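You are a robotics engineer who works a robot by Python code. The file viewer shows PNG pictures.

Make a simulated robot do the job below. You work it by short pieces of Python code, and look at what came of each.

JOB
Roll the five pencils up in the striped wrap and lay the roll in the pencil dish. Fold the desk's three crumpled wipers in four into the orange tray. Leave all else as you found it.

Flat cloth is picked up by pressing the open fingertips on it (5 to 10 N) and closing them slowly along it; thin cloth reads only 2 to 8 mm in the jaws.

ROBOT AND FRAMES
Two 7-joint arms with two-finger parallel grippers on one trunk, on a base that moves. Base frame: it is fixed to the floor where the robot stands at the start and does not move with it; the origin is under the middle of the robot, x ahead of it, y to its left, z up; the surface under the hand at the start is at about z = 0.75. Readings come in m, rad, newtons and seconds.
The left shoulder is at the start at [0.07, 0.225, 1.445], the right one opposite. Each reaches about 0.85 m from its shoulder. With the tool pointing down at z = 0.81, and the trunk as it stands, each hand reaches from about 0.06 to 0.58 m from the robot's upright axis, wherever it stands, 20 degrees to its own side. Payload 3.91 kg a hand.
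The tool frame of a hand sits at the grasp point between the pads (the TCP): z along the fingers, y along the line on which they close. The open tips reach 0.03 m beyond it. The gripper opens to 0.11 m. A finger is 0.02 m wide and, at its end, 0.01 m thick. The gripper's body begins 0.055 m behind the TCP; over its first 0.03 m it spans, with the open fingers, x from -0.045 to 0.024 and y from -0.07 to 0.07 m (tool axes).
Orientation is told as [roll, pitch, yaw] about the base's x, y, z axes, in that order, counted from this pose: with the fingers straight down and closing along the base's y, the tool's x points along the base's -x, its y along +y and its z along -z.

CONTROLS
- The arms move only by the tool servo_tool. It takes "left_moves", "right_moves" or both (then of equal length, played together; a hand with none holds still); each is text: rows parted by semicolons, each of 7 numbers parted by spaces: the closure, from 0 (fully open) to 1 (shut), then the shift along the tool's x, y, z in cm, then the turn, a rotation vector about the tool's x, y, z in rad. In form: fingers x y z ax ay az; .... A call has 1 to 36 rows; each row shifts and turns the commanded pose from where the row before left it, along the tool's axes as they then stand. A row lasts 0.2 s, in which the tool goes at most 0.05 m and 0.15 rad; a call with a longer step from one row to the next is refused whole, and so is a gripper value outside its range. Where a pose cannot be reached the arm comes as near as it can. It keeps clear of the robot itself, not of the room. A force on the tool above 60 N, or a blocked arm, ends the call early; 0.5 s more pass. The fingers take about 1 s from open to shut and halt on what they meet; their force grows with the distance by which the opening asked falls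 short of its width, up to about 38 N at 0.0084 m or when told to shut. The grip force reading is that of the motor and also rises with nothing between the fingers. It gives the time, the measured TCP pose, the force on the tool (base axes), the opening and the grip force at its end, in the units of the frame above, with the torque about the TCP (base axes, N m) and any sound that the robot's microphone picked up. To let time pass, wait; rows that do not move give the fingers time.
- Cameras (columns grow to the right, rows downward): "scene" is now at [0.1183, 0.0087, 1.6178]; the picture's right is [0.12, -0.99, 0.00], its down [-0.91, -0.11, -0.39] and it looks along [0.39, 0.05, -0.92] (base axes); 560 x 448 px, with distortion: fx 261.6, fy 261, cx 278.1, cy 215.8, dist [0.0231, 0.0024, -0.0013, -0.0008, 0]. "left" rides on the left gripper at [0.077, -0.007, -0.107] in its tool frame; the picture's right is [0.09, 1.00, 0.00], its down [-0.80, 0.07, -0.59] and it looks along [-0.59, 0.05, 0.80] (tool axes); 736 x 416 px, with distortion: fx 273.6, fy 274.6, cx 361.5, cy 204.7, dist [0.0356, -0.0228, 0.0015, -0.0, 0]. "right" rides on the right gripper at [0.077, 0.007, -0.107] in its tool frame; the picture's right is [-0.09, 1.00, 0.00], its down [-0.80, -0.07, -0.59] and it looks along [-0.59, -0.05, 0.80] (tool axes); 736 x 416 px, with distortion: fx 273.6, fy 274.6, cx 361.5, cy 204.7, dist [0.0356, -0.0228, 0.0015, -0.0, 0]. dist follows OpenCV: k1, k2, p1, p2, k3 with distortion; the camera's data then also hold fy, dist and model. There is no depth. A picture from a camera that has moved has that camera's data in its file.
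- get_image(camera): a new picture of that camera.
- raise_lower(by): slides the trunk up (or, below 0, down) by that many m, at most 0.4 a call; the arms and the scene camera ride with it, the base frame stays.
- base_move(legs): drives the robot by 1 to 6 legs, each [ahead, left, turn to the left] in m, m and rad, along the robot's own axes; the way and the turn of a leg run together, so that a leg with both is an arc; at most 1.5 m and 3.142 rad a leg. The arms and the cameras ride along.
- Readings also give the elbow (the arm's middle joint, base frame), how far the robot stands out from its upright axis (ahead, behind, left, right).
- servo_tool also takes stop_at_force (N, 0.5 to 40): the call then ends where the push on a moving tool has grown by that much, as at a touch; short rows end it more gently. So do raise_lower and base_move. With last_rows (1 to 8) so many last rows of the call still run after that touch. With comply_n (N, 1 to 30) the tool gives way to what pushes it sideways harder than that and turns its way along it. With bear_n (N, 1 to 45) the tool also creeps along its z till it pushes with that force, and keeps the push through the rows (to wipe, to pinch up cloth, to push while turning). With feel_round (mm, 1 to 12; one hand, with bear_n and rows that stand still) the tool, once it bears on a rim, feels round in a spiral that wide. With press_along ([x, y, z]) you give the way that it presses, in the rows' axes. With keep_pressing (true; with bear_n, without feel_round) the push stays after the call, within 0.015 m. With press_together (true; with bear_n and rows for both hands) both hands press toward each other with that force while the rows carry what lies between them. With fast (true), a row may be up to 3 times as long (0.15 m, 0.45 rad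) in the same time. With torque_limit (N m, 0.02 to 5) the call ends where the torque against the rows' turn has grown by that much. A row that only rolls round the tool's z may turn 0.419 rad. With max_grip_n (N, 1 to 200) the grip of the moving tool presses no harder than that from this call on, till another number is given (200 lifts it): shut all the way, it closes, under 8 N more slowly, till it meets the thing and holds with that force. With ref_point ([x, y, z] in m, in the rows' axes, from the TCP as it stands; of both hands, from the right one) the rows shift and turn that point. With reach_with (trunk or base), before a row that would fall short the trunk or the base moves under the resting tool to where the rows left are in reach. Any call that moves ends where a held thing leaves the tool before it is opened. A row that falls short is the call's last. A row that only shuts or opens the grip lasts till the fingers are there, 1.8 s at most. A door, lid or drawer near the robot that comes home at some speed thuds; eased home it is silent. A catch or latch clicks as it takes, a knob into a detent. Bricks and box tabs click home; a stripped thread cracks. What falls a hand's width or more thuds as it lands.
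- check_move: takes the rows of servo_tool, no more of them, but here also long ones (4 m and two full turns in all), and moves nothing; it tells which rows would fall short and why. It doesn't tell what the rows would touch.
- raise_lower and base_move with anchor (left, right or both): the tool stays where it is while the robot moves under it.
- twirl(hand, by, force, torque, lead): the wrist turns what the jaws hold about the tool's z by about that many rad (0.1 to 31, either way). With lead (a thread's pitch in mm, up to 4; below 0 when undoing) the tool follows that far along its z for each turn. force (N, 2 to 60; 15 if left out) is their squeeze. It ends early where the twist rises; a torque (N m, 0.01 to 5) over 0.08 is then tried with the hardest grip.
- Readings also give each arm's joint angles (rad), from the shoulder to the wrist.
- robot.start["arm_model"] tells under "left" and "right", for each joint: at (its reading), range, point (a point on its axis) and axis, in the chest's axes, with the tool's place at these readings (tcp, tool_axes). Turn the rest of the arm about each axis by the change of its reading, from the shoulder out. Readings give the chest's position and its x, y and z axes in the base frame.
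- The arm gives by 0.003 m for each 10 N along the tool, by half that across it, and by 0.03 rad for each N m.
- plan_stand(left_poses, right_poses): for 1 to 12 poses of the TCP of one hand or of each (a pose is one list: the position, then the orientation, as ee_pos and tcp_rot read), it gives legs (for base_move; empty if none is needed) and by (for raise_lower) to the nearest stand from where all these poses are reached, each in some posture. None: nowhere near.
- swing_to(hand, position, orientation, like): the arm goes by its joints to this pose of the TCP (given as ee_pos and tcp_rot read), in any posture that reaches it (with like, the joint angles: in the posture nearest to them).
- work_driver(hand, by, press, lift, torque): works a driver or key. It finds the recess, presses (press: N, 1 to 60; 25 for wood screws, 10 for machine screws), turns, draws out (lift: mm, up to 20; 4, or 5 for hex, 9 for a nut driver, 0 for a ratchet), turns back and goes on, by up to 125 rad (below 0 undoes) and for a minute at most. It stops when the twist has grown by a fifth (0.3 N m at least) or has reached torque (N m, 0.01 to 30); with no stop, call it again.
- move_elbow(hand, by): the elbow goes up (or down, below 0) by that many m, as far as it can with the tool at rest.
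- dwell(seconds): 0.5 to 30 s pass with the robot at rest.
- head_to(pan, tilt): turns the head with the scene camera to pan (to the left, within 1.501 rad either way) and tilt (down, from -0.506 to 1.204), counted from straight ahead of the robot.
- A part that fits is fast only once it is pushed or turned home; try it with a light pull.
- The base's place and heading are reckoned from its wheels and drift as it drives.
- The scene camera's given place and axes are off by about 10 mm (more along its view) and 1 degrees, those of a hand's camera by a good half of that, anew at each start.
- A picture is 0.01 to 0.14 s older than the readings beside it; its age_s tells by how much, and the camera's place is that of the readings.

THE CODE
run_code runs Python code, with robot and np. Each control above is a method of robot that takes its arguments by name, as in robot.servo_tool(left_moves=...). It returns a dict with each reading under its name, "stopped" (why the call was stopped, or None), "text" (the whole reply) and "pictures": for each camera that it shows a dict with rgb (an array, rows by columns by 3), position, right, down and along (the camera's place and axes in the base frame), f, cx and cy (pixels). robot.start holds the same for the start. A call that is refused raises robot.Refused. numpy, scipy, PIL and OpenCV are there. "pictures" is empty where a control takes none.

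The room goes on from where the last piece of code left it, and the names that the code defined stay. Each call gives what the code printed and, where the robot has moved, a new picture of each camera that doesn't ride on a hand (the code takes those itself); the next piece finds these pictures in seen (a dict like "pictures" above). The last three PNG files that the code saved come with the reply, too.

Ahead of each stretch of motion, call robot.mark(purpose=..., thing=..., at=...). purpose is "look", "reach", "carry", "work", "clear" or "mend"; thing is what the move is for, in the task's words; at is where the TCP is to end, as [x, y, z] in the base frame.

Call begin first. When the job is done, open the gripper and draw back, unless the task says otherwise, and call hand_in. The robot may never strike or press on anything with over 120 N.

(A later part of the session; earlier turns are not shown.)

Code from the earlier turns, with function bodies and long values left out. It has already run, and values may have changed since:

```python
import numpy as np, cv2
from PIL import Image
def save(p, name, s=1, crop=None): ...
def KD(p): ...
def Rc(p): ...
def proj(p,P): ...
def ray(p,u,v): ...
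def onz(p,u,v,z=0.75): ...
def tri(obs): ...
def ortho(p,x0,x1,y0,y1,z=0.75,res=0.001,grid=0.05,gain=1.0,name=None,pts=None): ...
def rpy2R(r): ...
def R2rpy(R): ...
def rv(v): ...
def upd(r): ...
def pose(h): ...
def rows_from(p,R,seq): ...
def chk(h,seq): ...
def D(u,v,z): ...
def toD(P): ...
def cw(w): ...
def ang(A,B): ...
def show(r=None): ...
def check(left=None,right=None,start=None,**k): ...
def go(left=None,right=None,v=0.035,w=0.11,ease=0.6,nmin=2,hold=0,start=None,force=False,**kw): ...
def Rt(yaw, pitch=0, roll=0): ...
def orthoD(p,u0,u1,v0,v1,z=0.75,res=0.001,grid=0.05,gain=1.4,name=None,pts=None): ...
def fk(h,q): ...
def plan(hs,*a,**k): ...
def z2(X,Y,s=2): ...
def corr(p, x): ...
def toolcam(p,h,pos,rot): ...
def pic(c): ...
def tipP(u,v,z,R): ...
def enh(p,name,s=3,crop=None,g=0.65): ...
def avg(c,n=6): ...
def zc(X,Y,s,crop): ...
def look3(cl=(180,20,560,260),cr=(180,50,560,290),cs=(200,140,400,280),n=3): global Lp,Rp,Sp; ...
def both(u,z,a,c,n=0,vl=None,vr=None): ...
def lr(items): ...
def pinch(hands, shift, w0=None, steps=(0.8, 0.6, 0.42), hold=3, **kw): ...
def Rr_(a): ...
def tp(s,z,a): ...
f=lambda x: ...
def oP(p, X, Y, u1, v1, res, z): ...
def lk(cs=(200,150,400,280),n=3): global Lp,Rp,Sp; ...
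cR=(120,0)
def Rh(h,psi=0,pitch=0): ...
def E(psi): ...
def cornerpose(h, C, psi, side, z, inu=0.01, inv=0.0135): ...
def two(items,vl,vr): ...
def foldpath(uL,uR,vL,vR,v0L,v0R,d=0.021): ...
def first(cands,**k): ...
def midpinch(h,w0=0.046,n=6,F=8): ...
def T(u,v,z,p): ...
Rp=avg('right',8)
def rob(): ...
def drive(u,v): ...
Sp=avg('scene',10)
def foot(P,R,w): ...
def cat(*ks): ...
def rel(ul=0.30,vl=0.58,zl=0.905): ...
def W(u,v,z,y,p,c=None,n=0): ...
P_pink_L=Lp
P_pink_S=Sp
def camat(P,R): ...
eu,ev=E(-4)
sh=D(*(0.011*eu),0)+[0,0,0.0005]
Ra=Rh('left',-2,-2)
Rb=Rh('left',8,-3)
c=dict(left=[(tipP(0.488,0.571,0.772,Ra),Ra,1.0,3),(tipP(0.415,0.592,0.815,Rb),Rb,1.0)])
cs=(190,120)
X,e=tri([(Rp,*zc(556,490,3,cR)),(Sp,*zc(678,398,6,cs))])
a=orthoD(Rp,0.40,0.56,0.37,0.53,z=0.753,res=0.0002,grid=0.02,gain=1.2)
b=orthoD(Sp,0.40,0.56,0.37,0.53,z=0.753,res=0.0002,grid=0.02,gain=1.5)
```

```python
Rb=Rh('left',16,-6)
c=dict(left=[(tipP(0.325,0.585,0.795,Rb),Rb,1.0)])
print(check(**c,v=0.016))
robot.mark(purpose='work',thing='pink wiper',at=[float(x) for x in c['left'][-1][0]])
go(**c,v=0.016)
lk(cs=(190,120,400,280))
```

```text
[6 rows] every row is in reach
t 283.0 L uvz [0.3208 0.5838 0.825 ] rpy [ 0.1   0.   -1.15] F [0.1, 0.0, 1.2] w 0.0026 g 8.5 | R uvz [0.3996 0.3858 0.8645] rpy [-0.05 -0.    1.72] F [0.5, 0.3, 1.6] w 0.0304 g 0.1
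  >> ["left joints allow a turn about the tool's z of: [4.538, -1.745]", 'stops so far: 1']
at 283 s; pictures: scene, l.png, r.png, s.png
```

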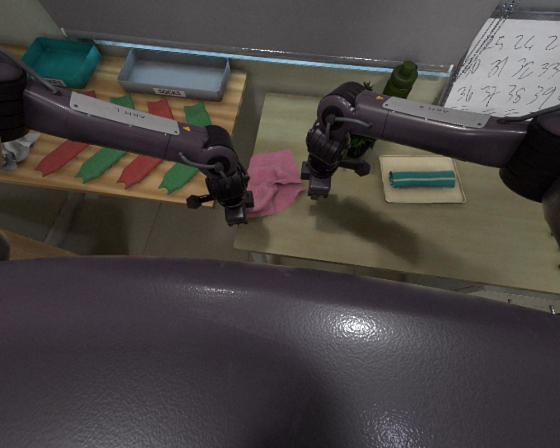

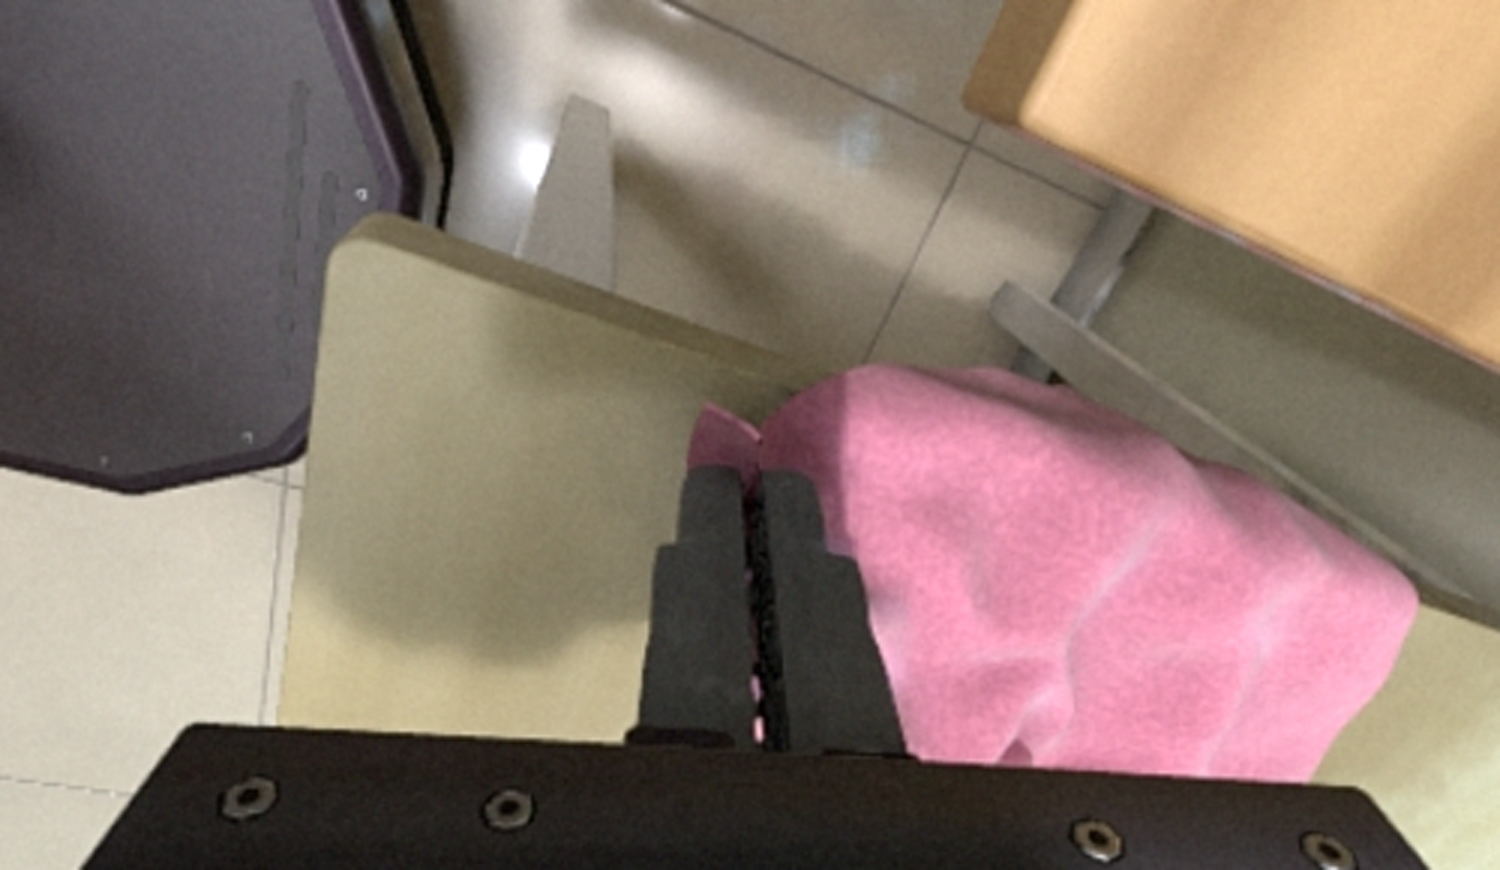

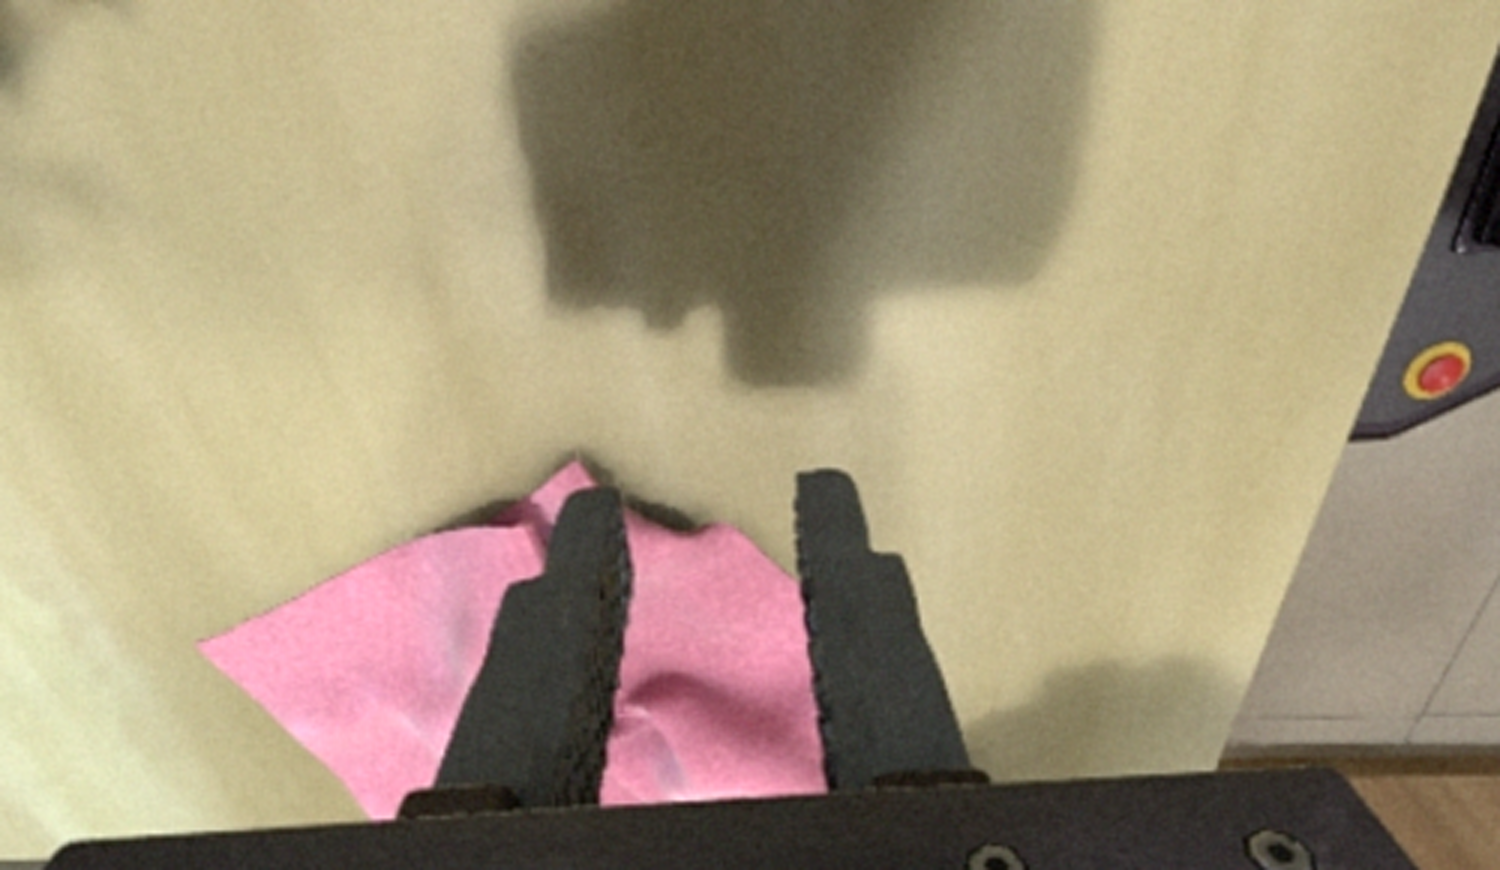

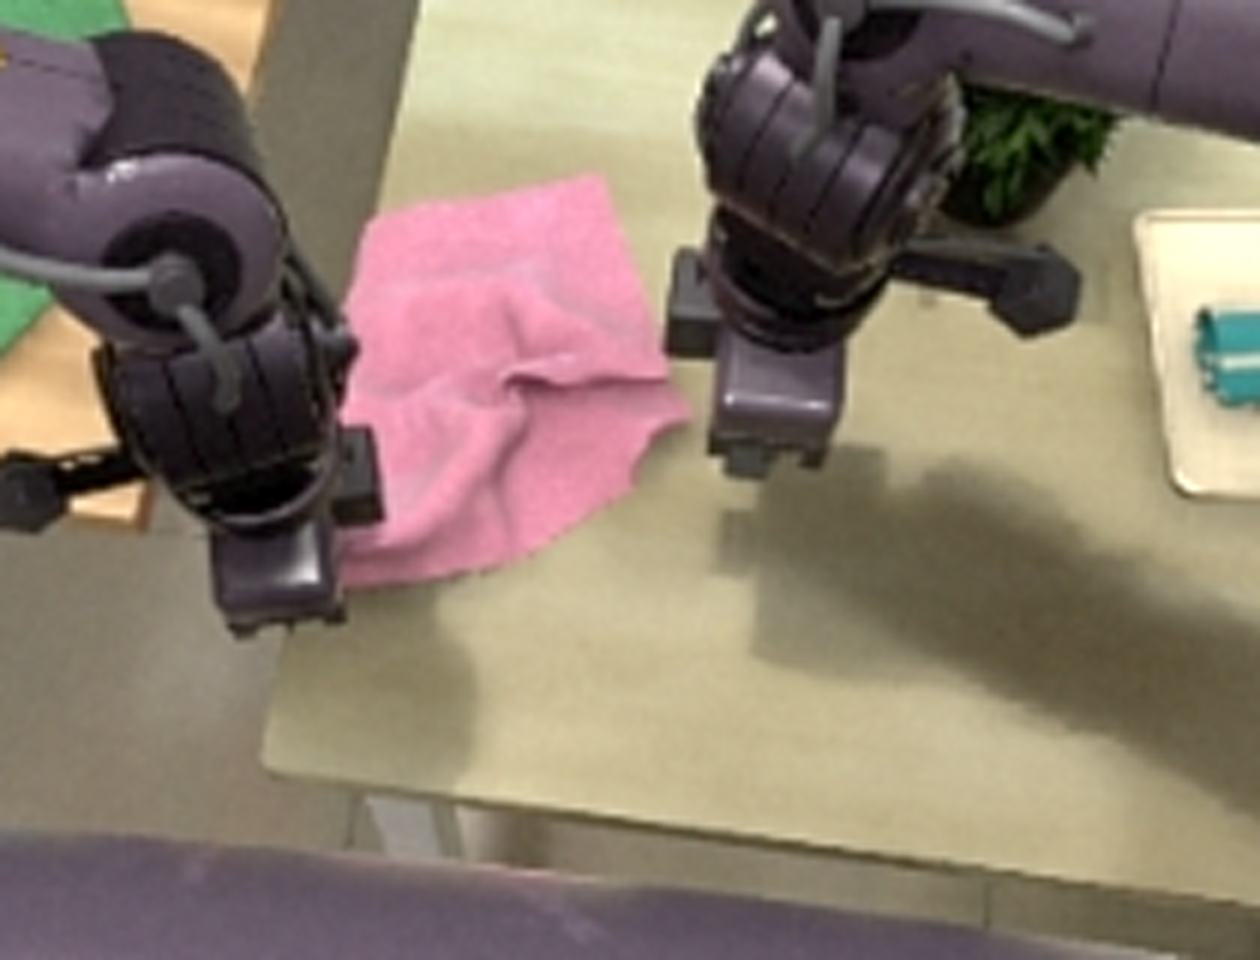

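```python
X,e=tri([(Rp,*zc(578,460,3,cR)),(Sp,*zc(692,418,6,cs))]); print(toD(X),e)
for a_,b_ in(((720,523),(632,482)),((520,526),(666,378))):
    X,e=tri([(Rp,*zc(*a_,3,cR)),(Sp,*zc(*b_,6,cs))]); print(toD(X),e)
a=orthoD(Rp,0.37,0.53,0.37,0.53,z=0.755,res=0.0002,grid=0.02,gain=1.2)
b=orthoD(Sp,0.37,0.53,0.37,0.53,z=0.755,res=0.0002,grid=0.02,gain=1.5)
Image.fromarray(np.hstack([a,b])).save('o.png')
enh(Rp,'r2.png',9,(240,130,400,240),g=1.1)
```

```text
[0.4481 0.4093 0.7553] [array([-0.,  0.]), array([0., 0.])]
[0.4102 0.4359 0.7496] [array([-0.2,  0.2]), array([0. , 0.1])]
[0.4665 0.4252 0.7626] [array([ 0.7, -0.4]), array([-0. , -0.2])]
at 283 s; pictures: o.png, r2.png
```

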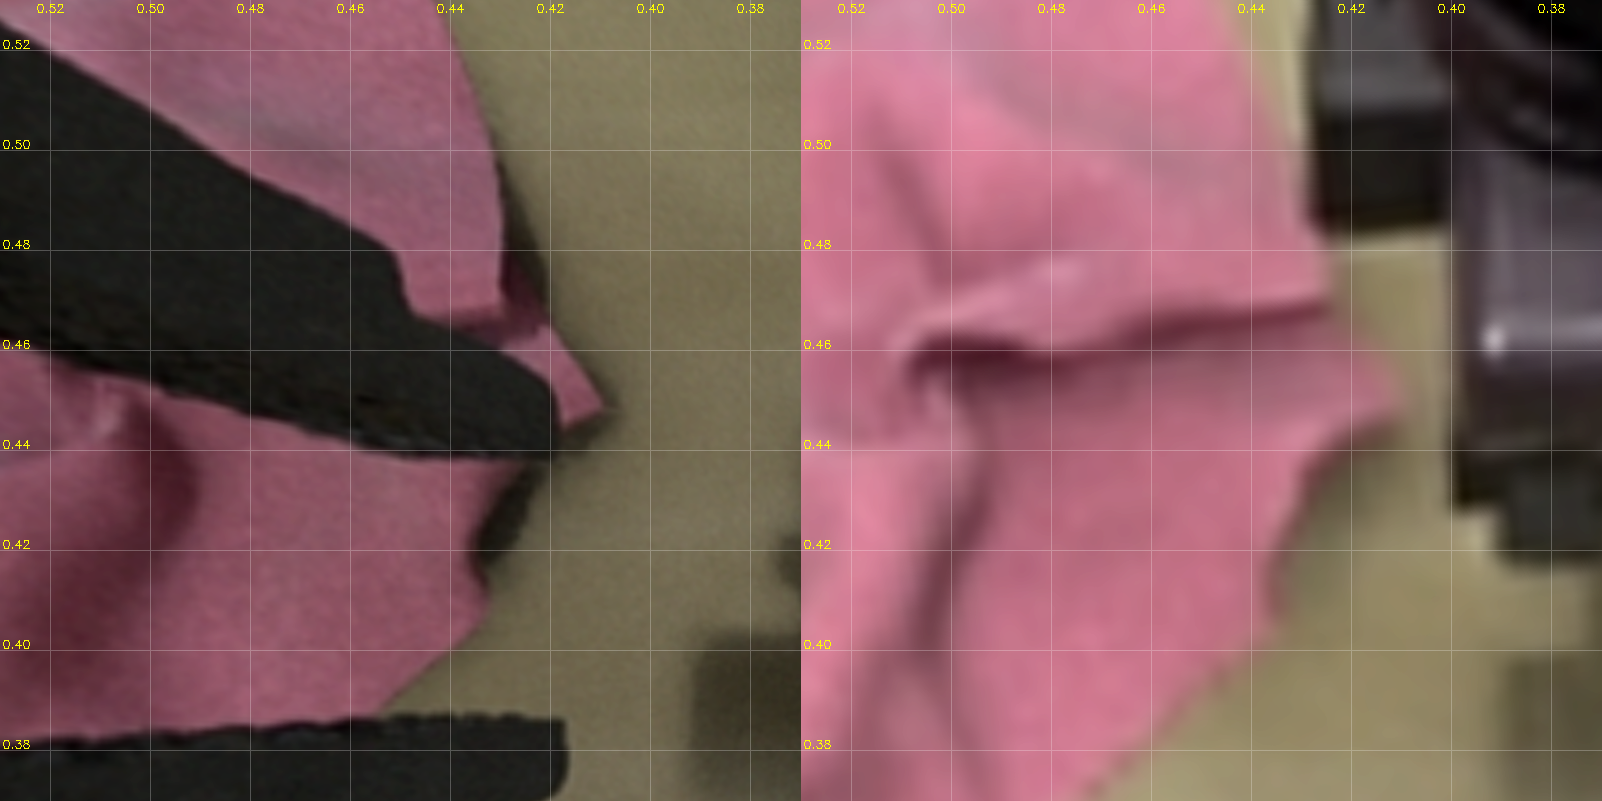

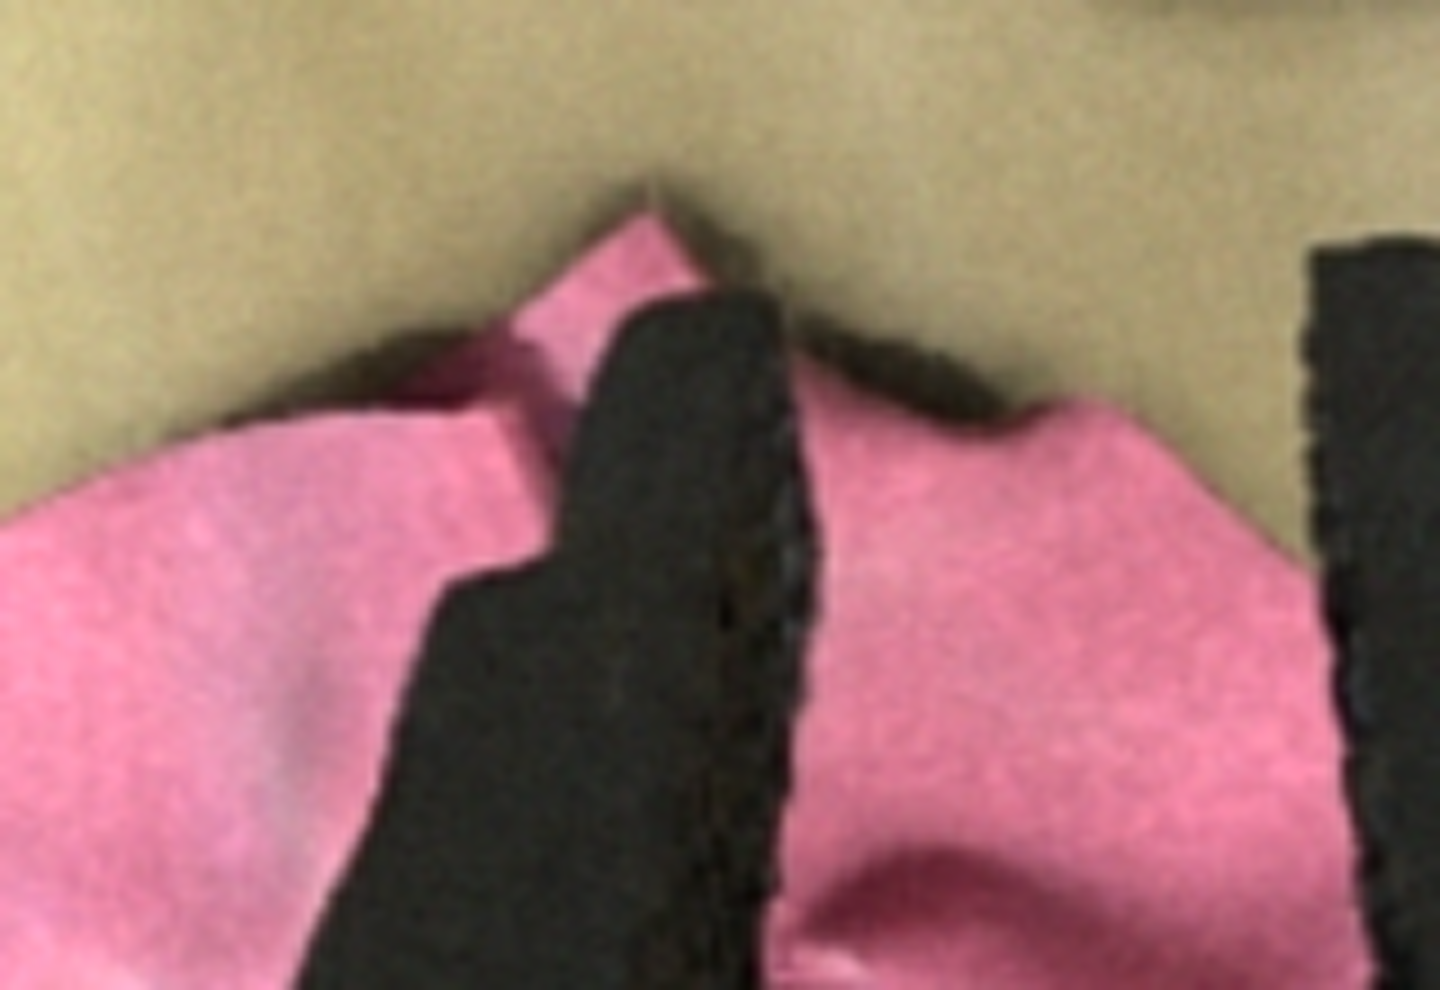

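```python
C=(0.4481,0.4093)
Pr,Rr=cornerpose('right',C,35,1,0.749,inu=0.0,inv=0.014); print(toD(Pr))
c=first([dict(right=[(Pr+[0,0,0.032],Rr,cw(0.028))])],v=0.016)
print(check(right=[(Pr+[0,0,0.032],Rr,cw(0.028)),(Pr,Rr,None)],v=0.016))
robot.mark(purpose='reach',thing='pink wiper',at=[float(x) for x in Pr])
go(**c,v=0.016)
lk(cs=(190,120,400,280))
orthoD(Rp,0.38,0.50,0.37,0.49,z=0.754,res=0.00015,grid=0.02,gain=1.3,name='o.png',pts=foot(Pr,Rr,0.028));
```

```text
[0.4392 0.4202 0.779 ]
candidate 0 [6 rows] every row is in reach
[8 rows] every row is in reach
t 285.4 L uvz [0.321  0.5841 0.8249] rpy [ 0.1   0.   -1.15] F [0.1, 0.1, 1.2] w 0.0026 g 9.2 | R uvz [0.4393 0.42   0.8106] rpy [-0.03  0.01  2.34] F [-1.4, -1.1, 1.3] w 0.0274 g 0.0
  >> ["right joints allow a turn about the tool's z of: [4.538, -3.84]", 'stops so far: 1']
at 285 s; pictures: scene, r.png, s.png, o.png
```

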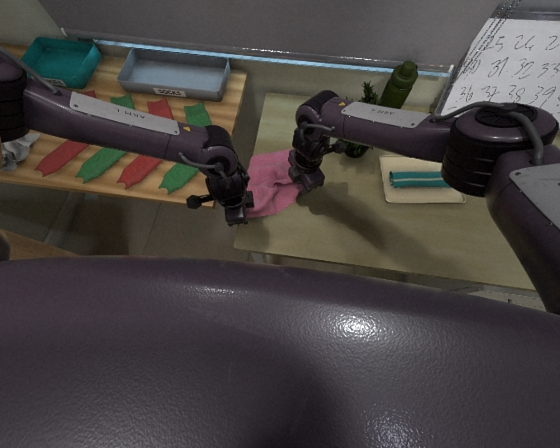

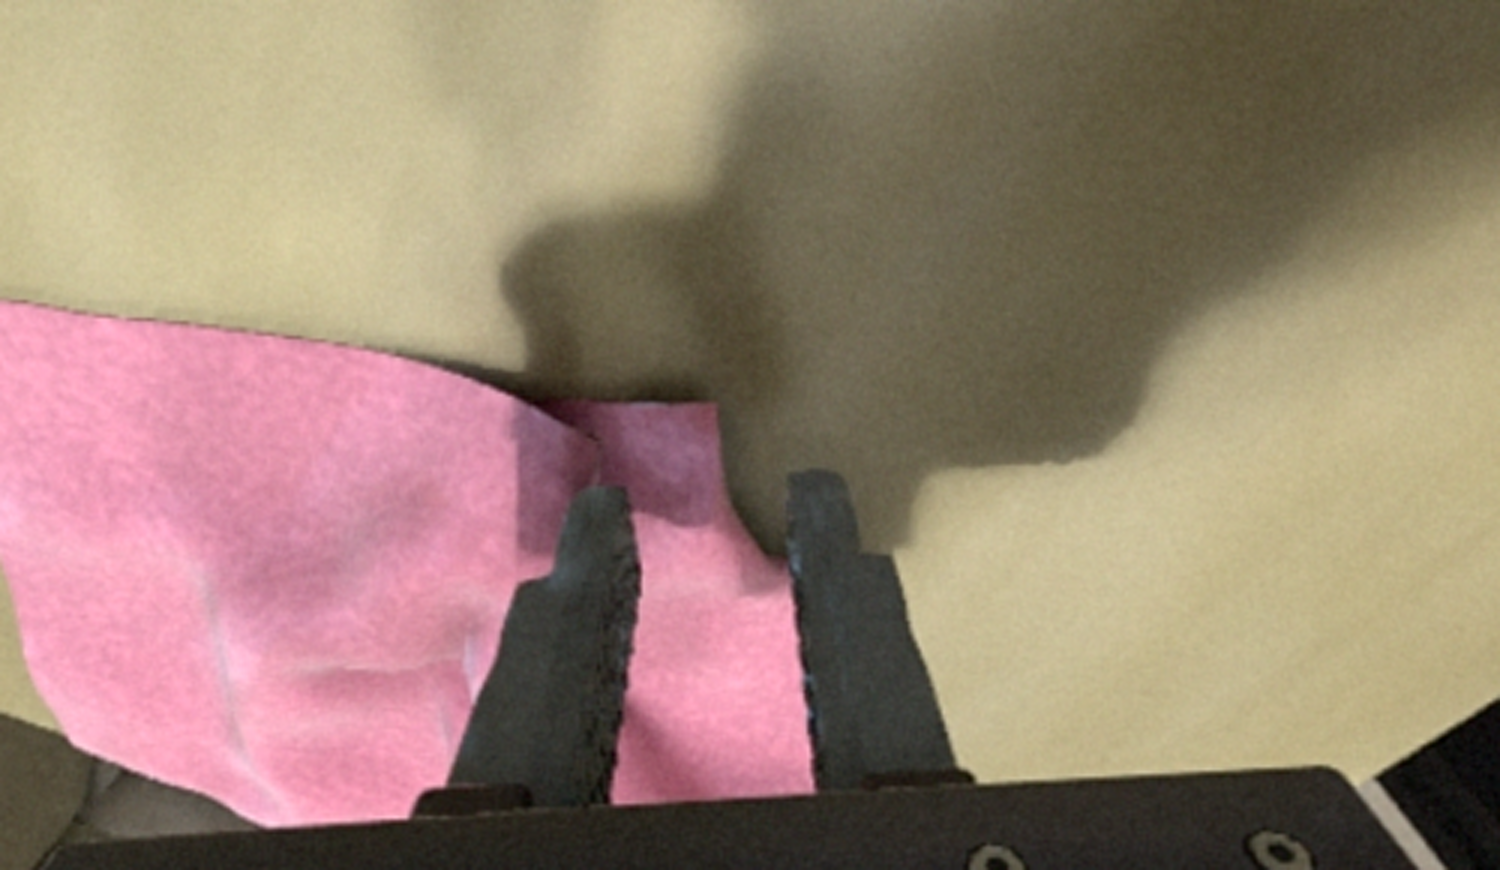

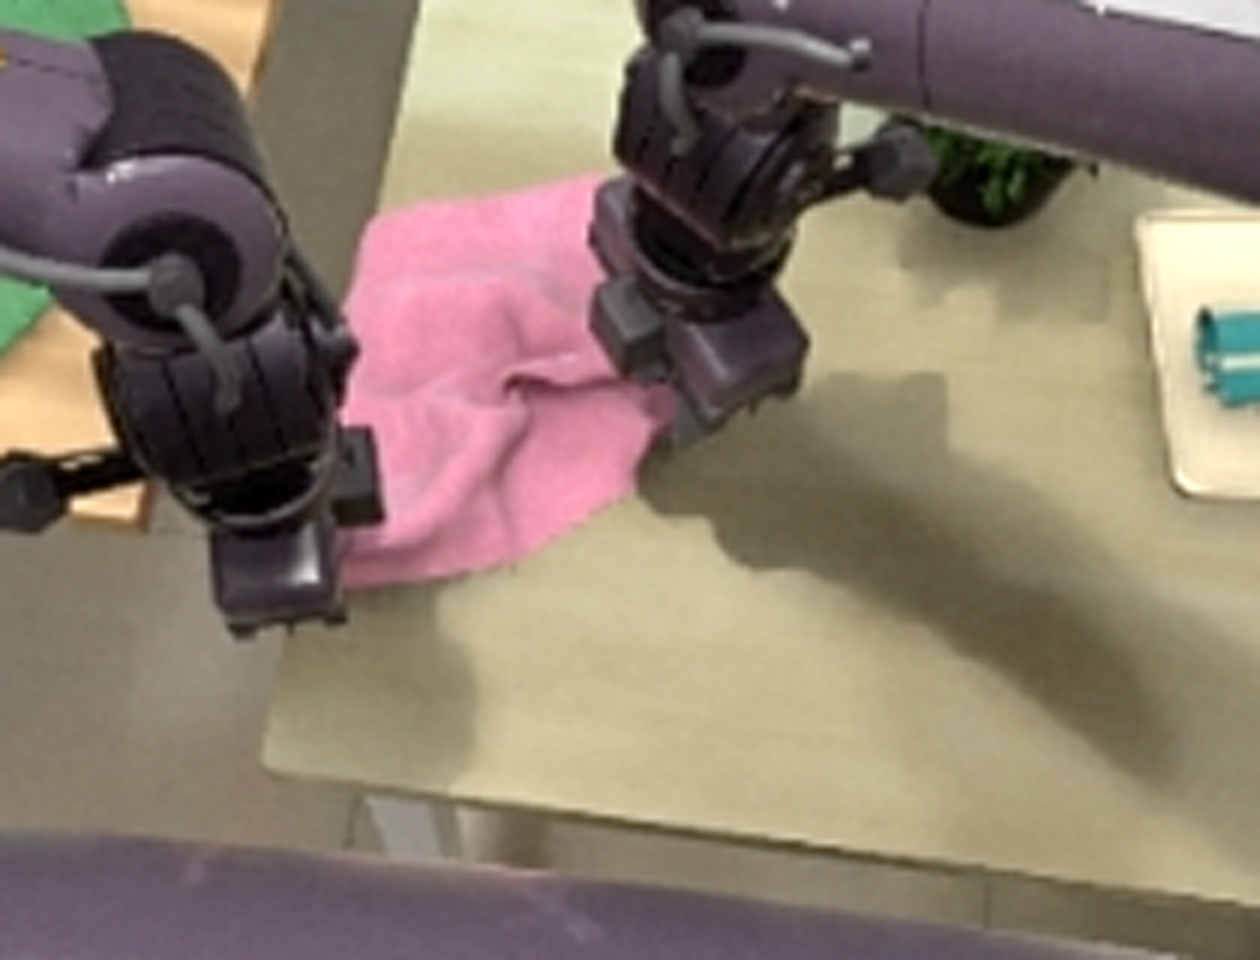

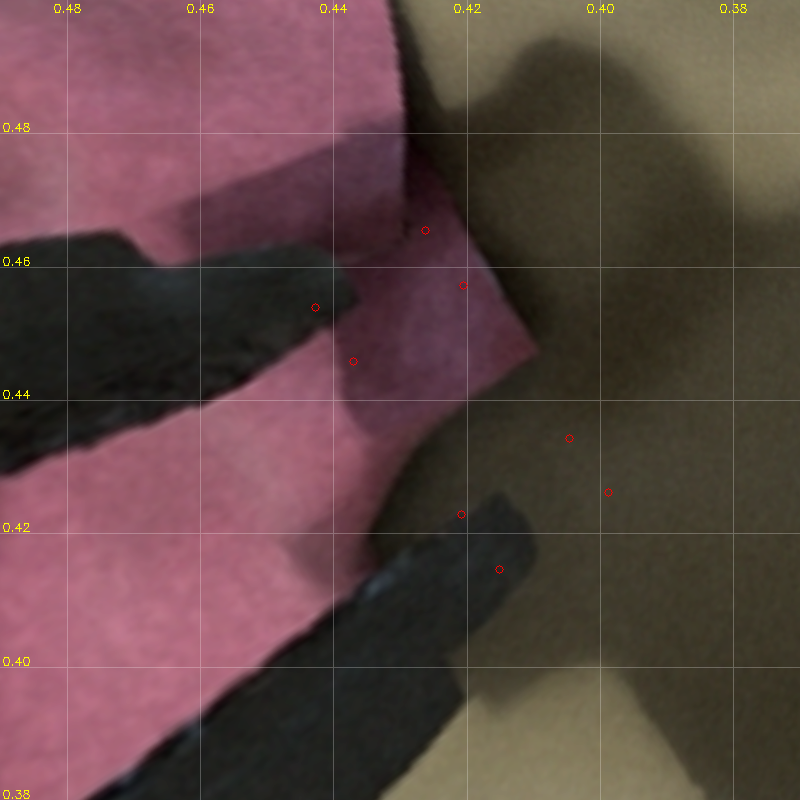

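```python
enh(Rp,'r2.png',2,(0,0,736,416),g=0.8)
enh(P_pink_L,'l2.png',2,(0,0,736,416),g=0.8)
enh(P_pink_S,'s2.png',8,(310,70,430,180),g=0.7)
print(toD(Rp['position']))
```

```text
[0.4736 0.3486 0.9133]
at 285 s; pictures: r2.png, l2.png, s2.png
```

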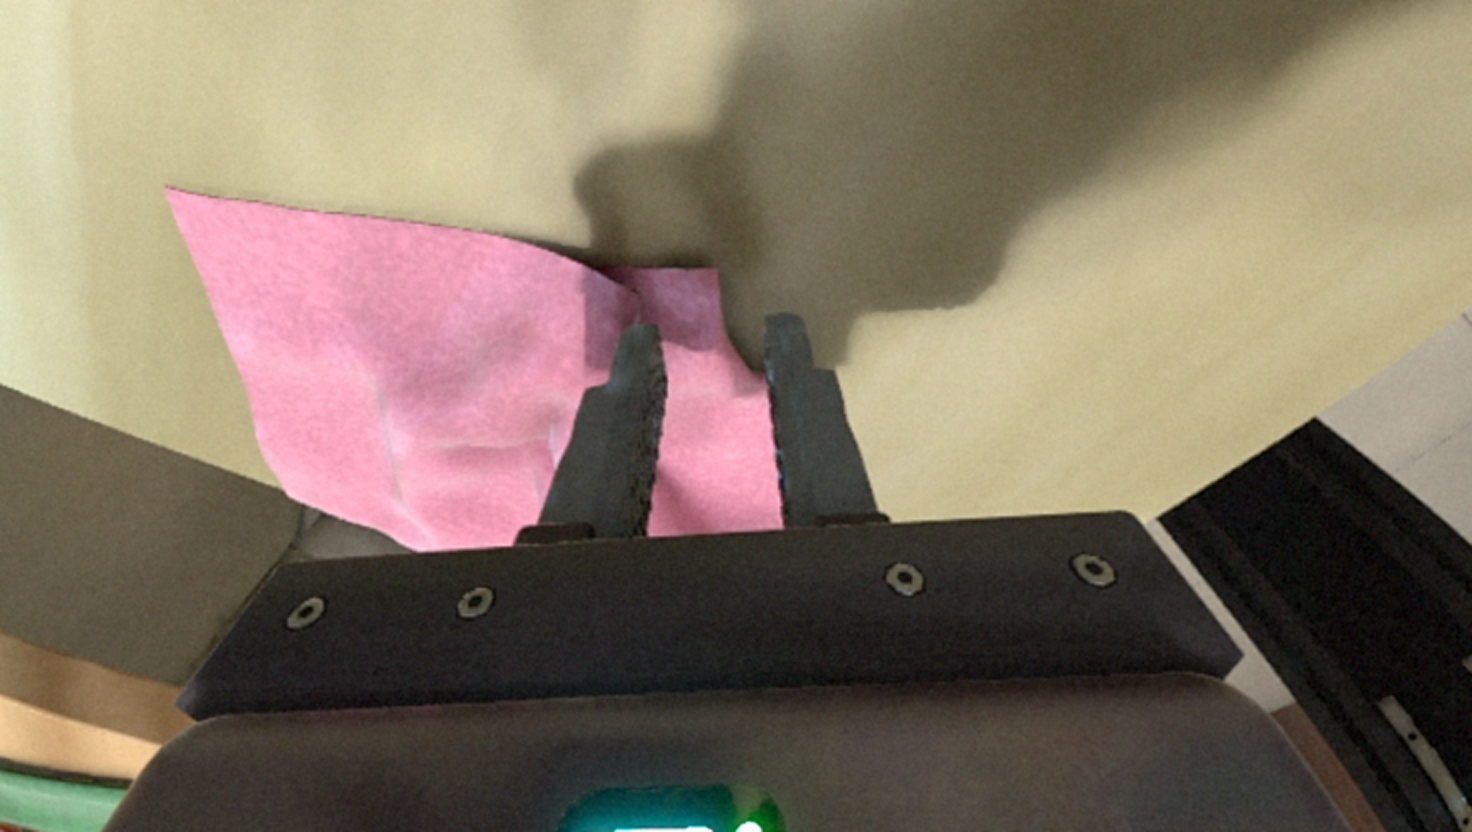

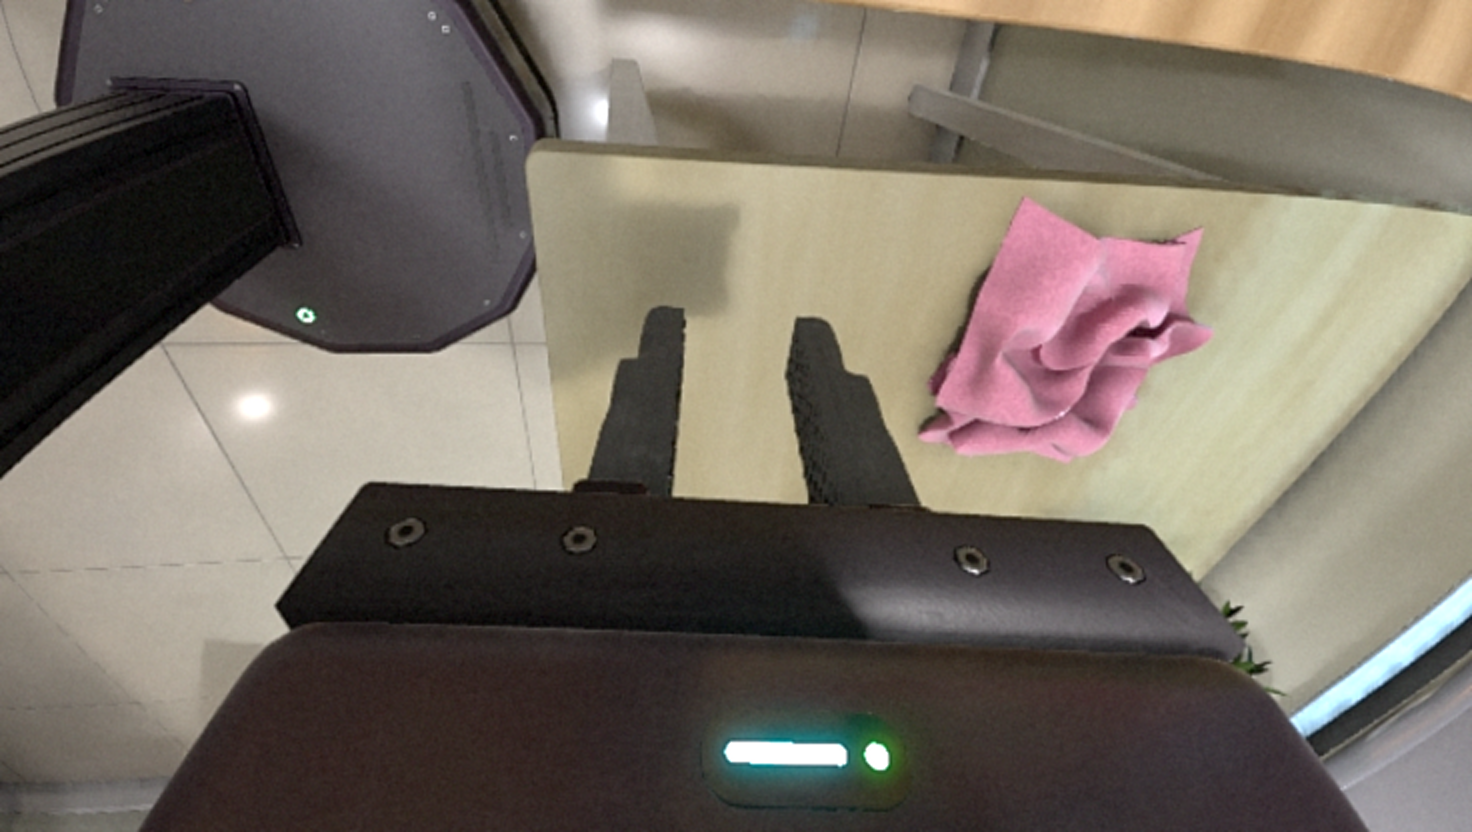

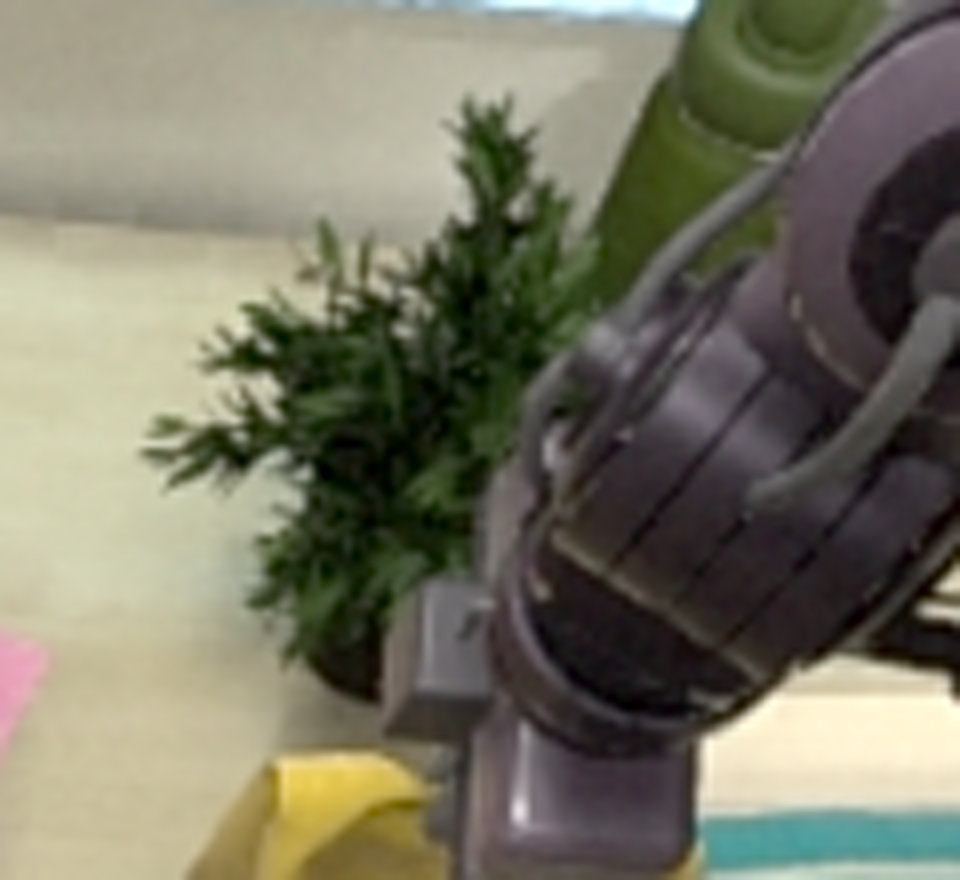

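```python
go(right=[(Pr,Rr,None)],v=0.008,ease=0.9,hold=2)
lk(cs=(190,120,400,280))
```

```text
t 286.8 L uvz [0.3214 0.5837 0.8244] rpy [ 0.1   0.   -1.14] F [-0.2, 0.4, 1.2] w 0.0026 g 8.8 | R uvz [0.4394 0.4207 0.7812] rpy [-0.04  0.    2.33] F [0.3, -2.6, 6.9] w 0.0274 g 0.1
  >> ["right joints allow a turn about the tool's z of: [4.538, -3.665]", 'stops so far: 1']
at 287 s; pictures: scene, l.png, r.png, s.png
```

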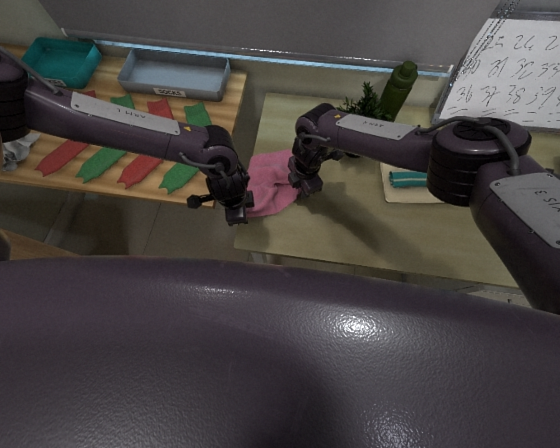

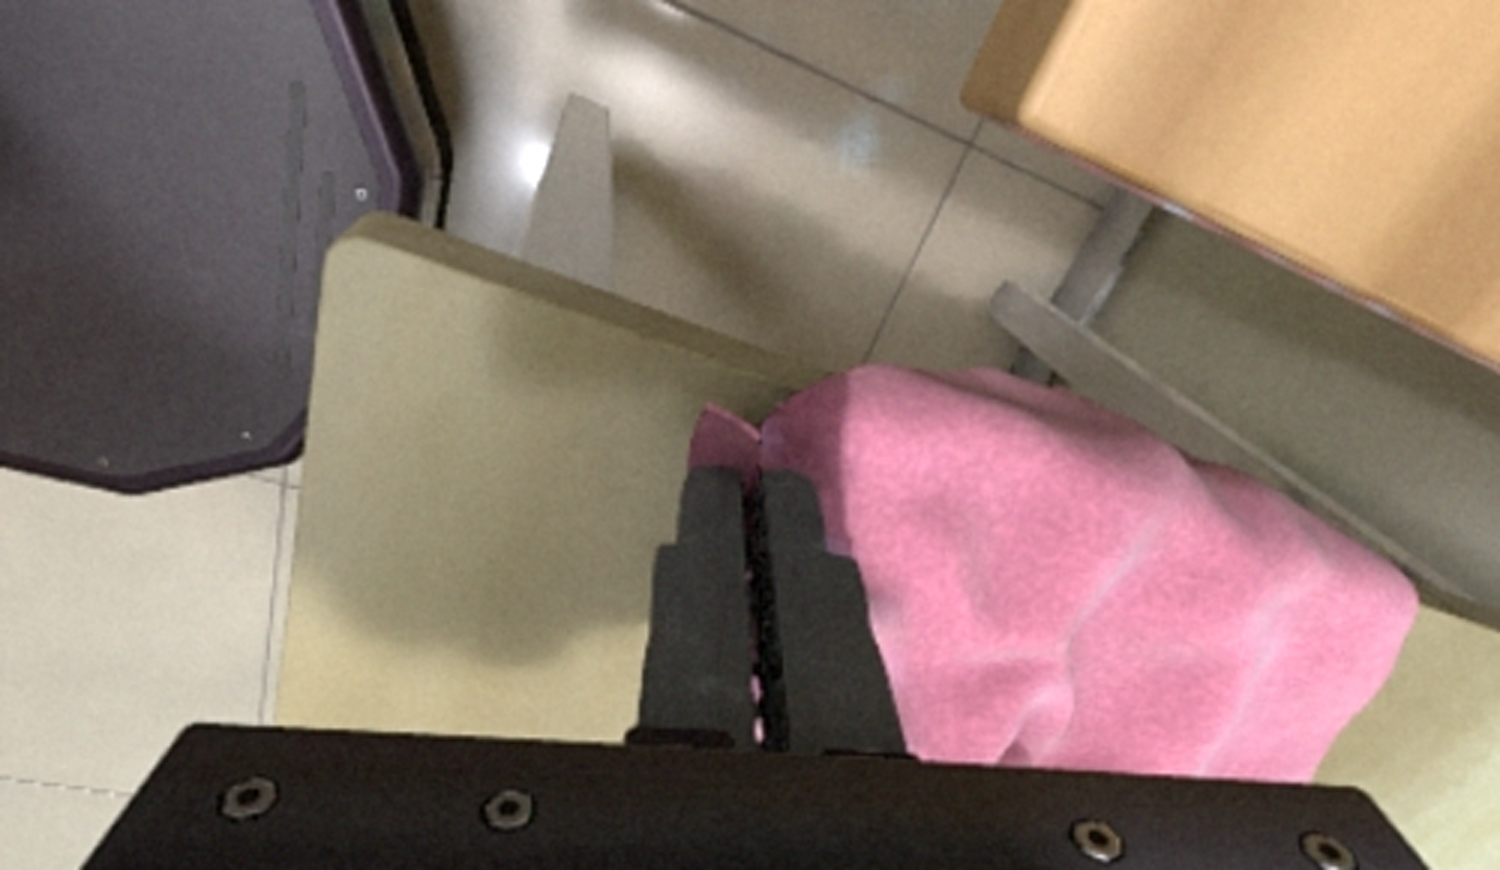

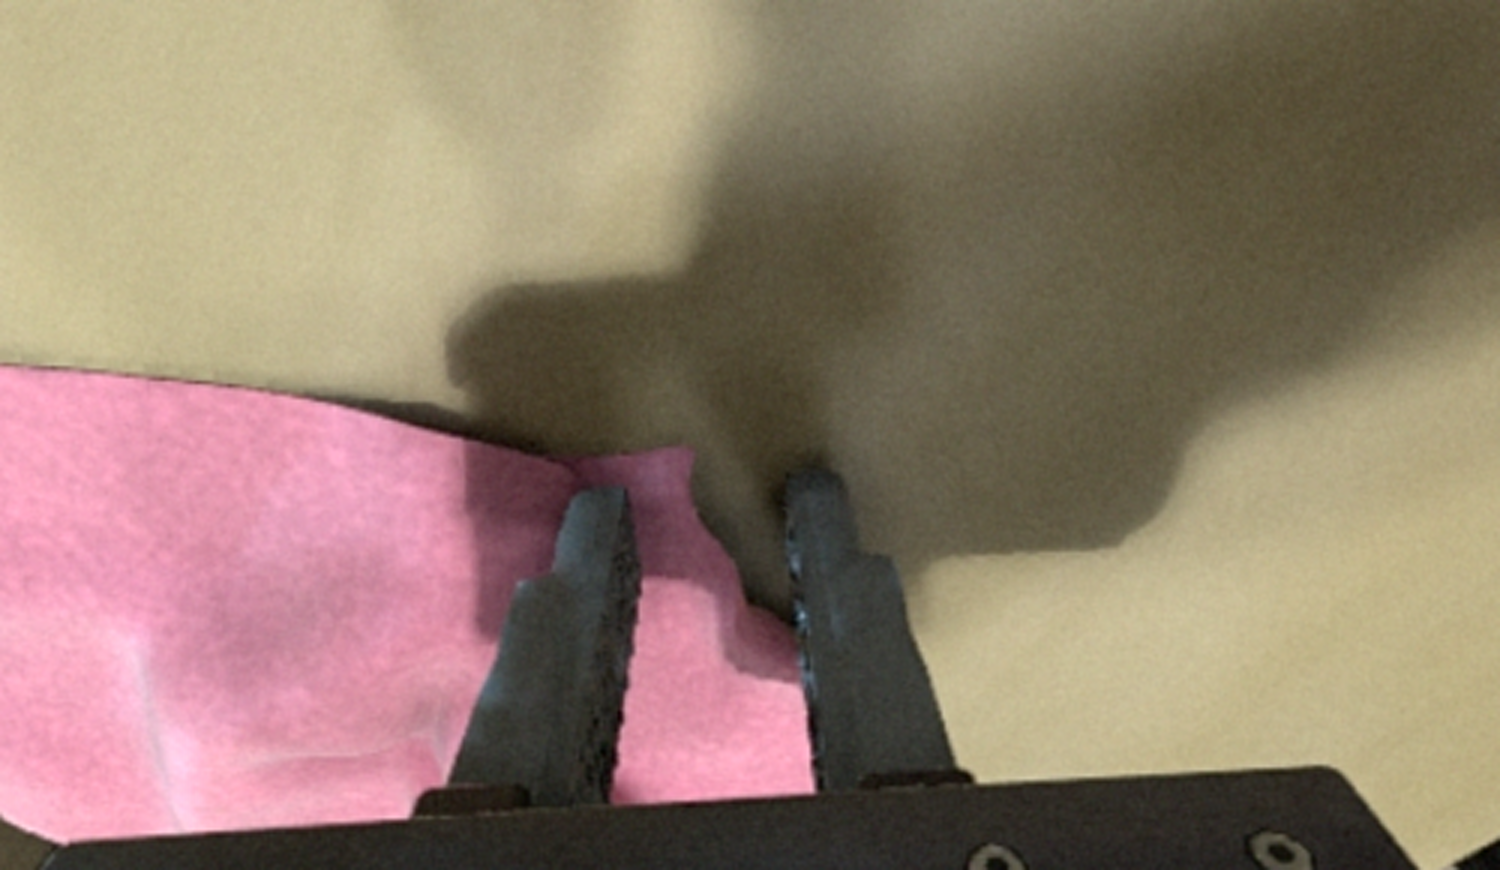

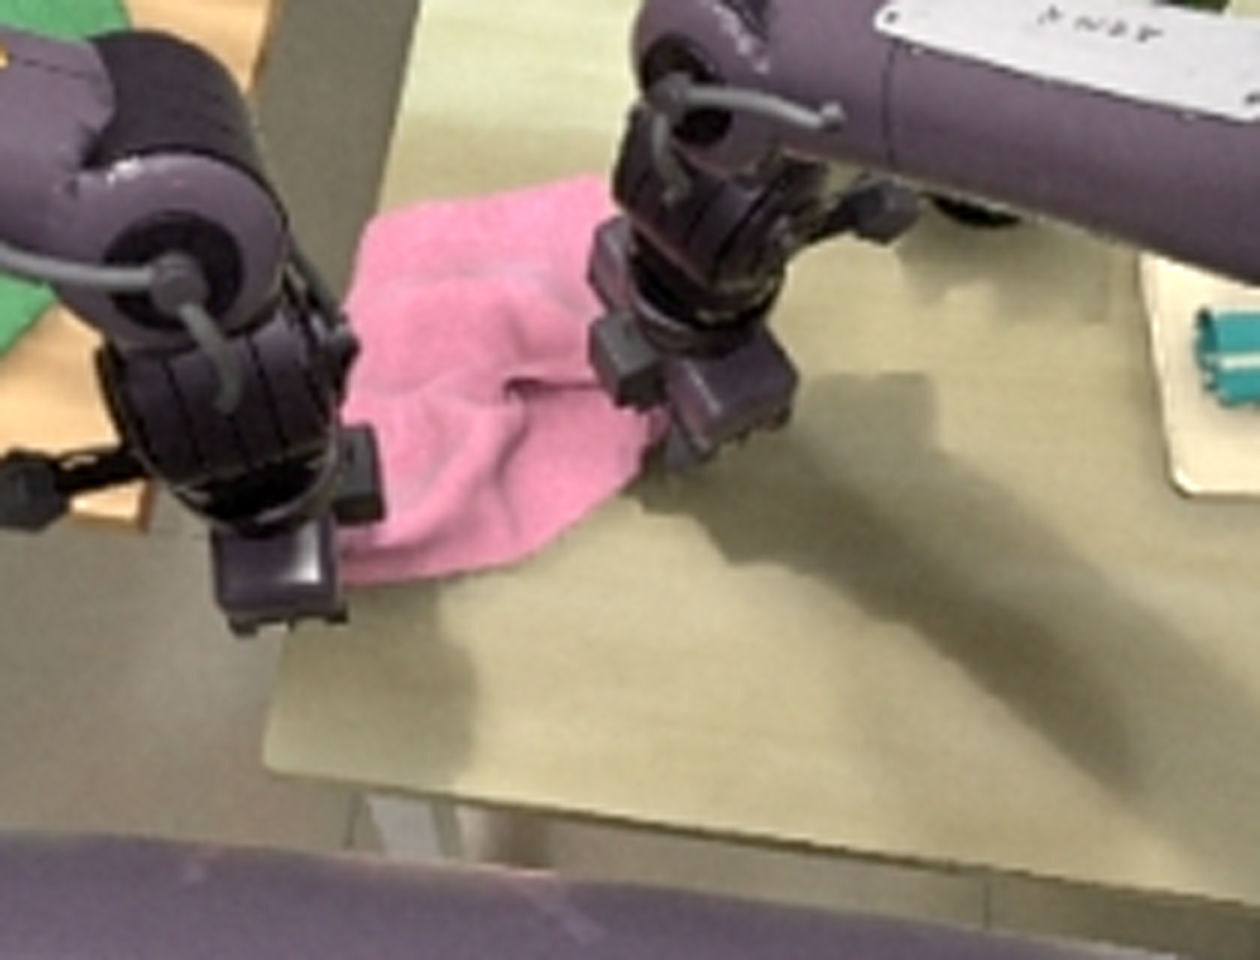

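```python
eu,ev=E(35); sh=D(*(0.012*eu),0)
robot.mark(purpose='work',thing='pink wiper',at=[float(x) for x in pose('right')[0]+sh])
pinch(['right'],dict(right=sh))
lk(cs=(190,120,400,280))
```

```text
t 288.8 L uvz [0.3215 0.5838 0.8245] rpy [ 0.1   0.   -1.15] F [-0.2, 0.3, 1.3] w 0.0026 g 8.8 | R uvz [0.4501 0.4279 0.7819] rpy [-0.04  0.    2.34] F [-0.3, -2.6, 8.4] w 0.0023 g 38.1
  >> ["right joints allow a turn about the tool's z of: [4.363, -3.665]", 'stops so far: 1']
at 289 s; pictures: scene, l.png, r.png, s.png
```

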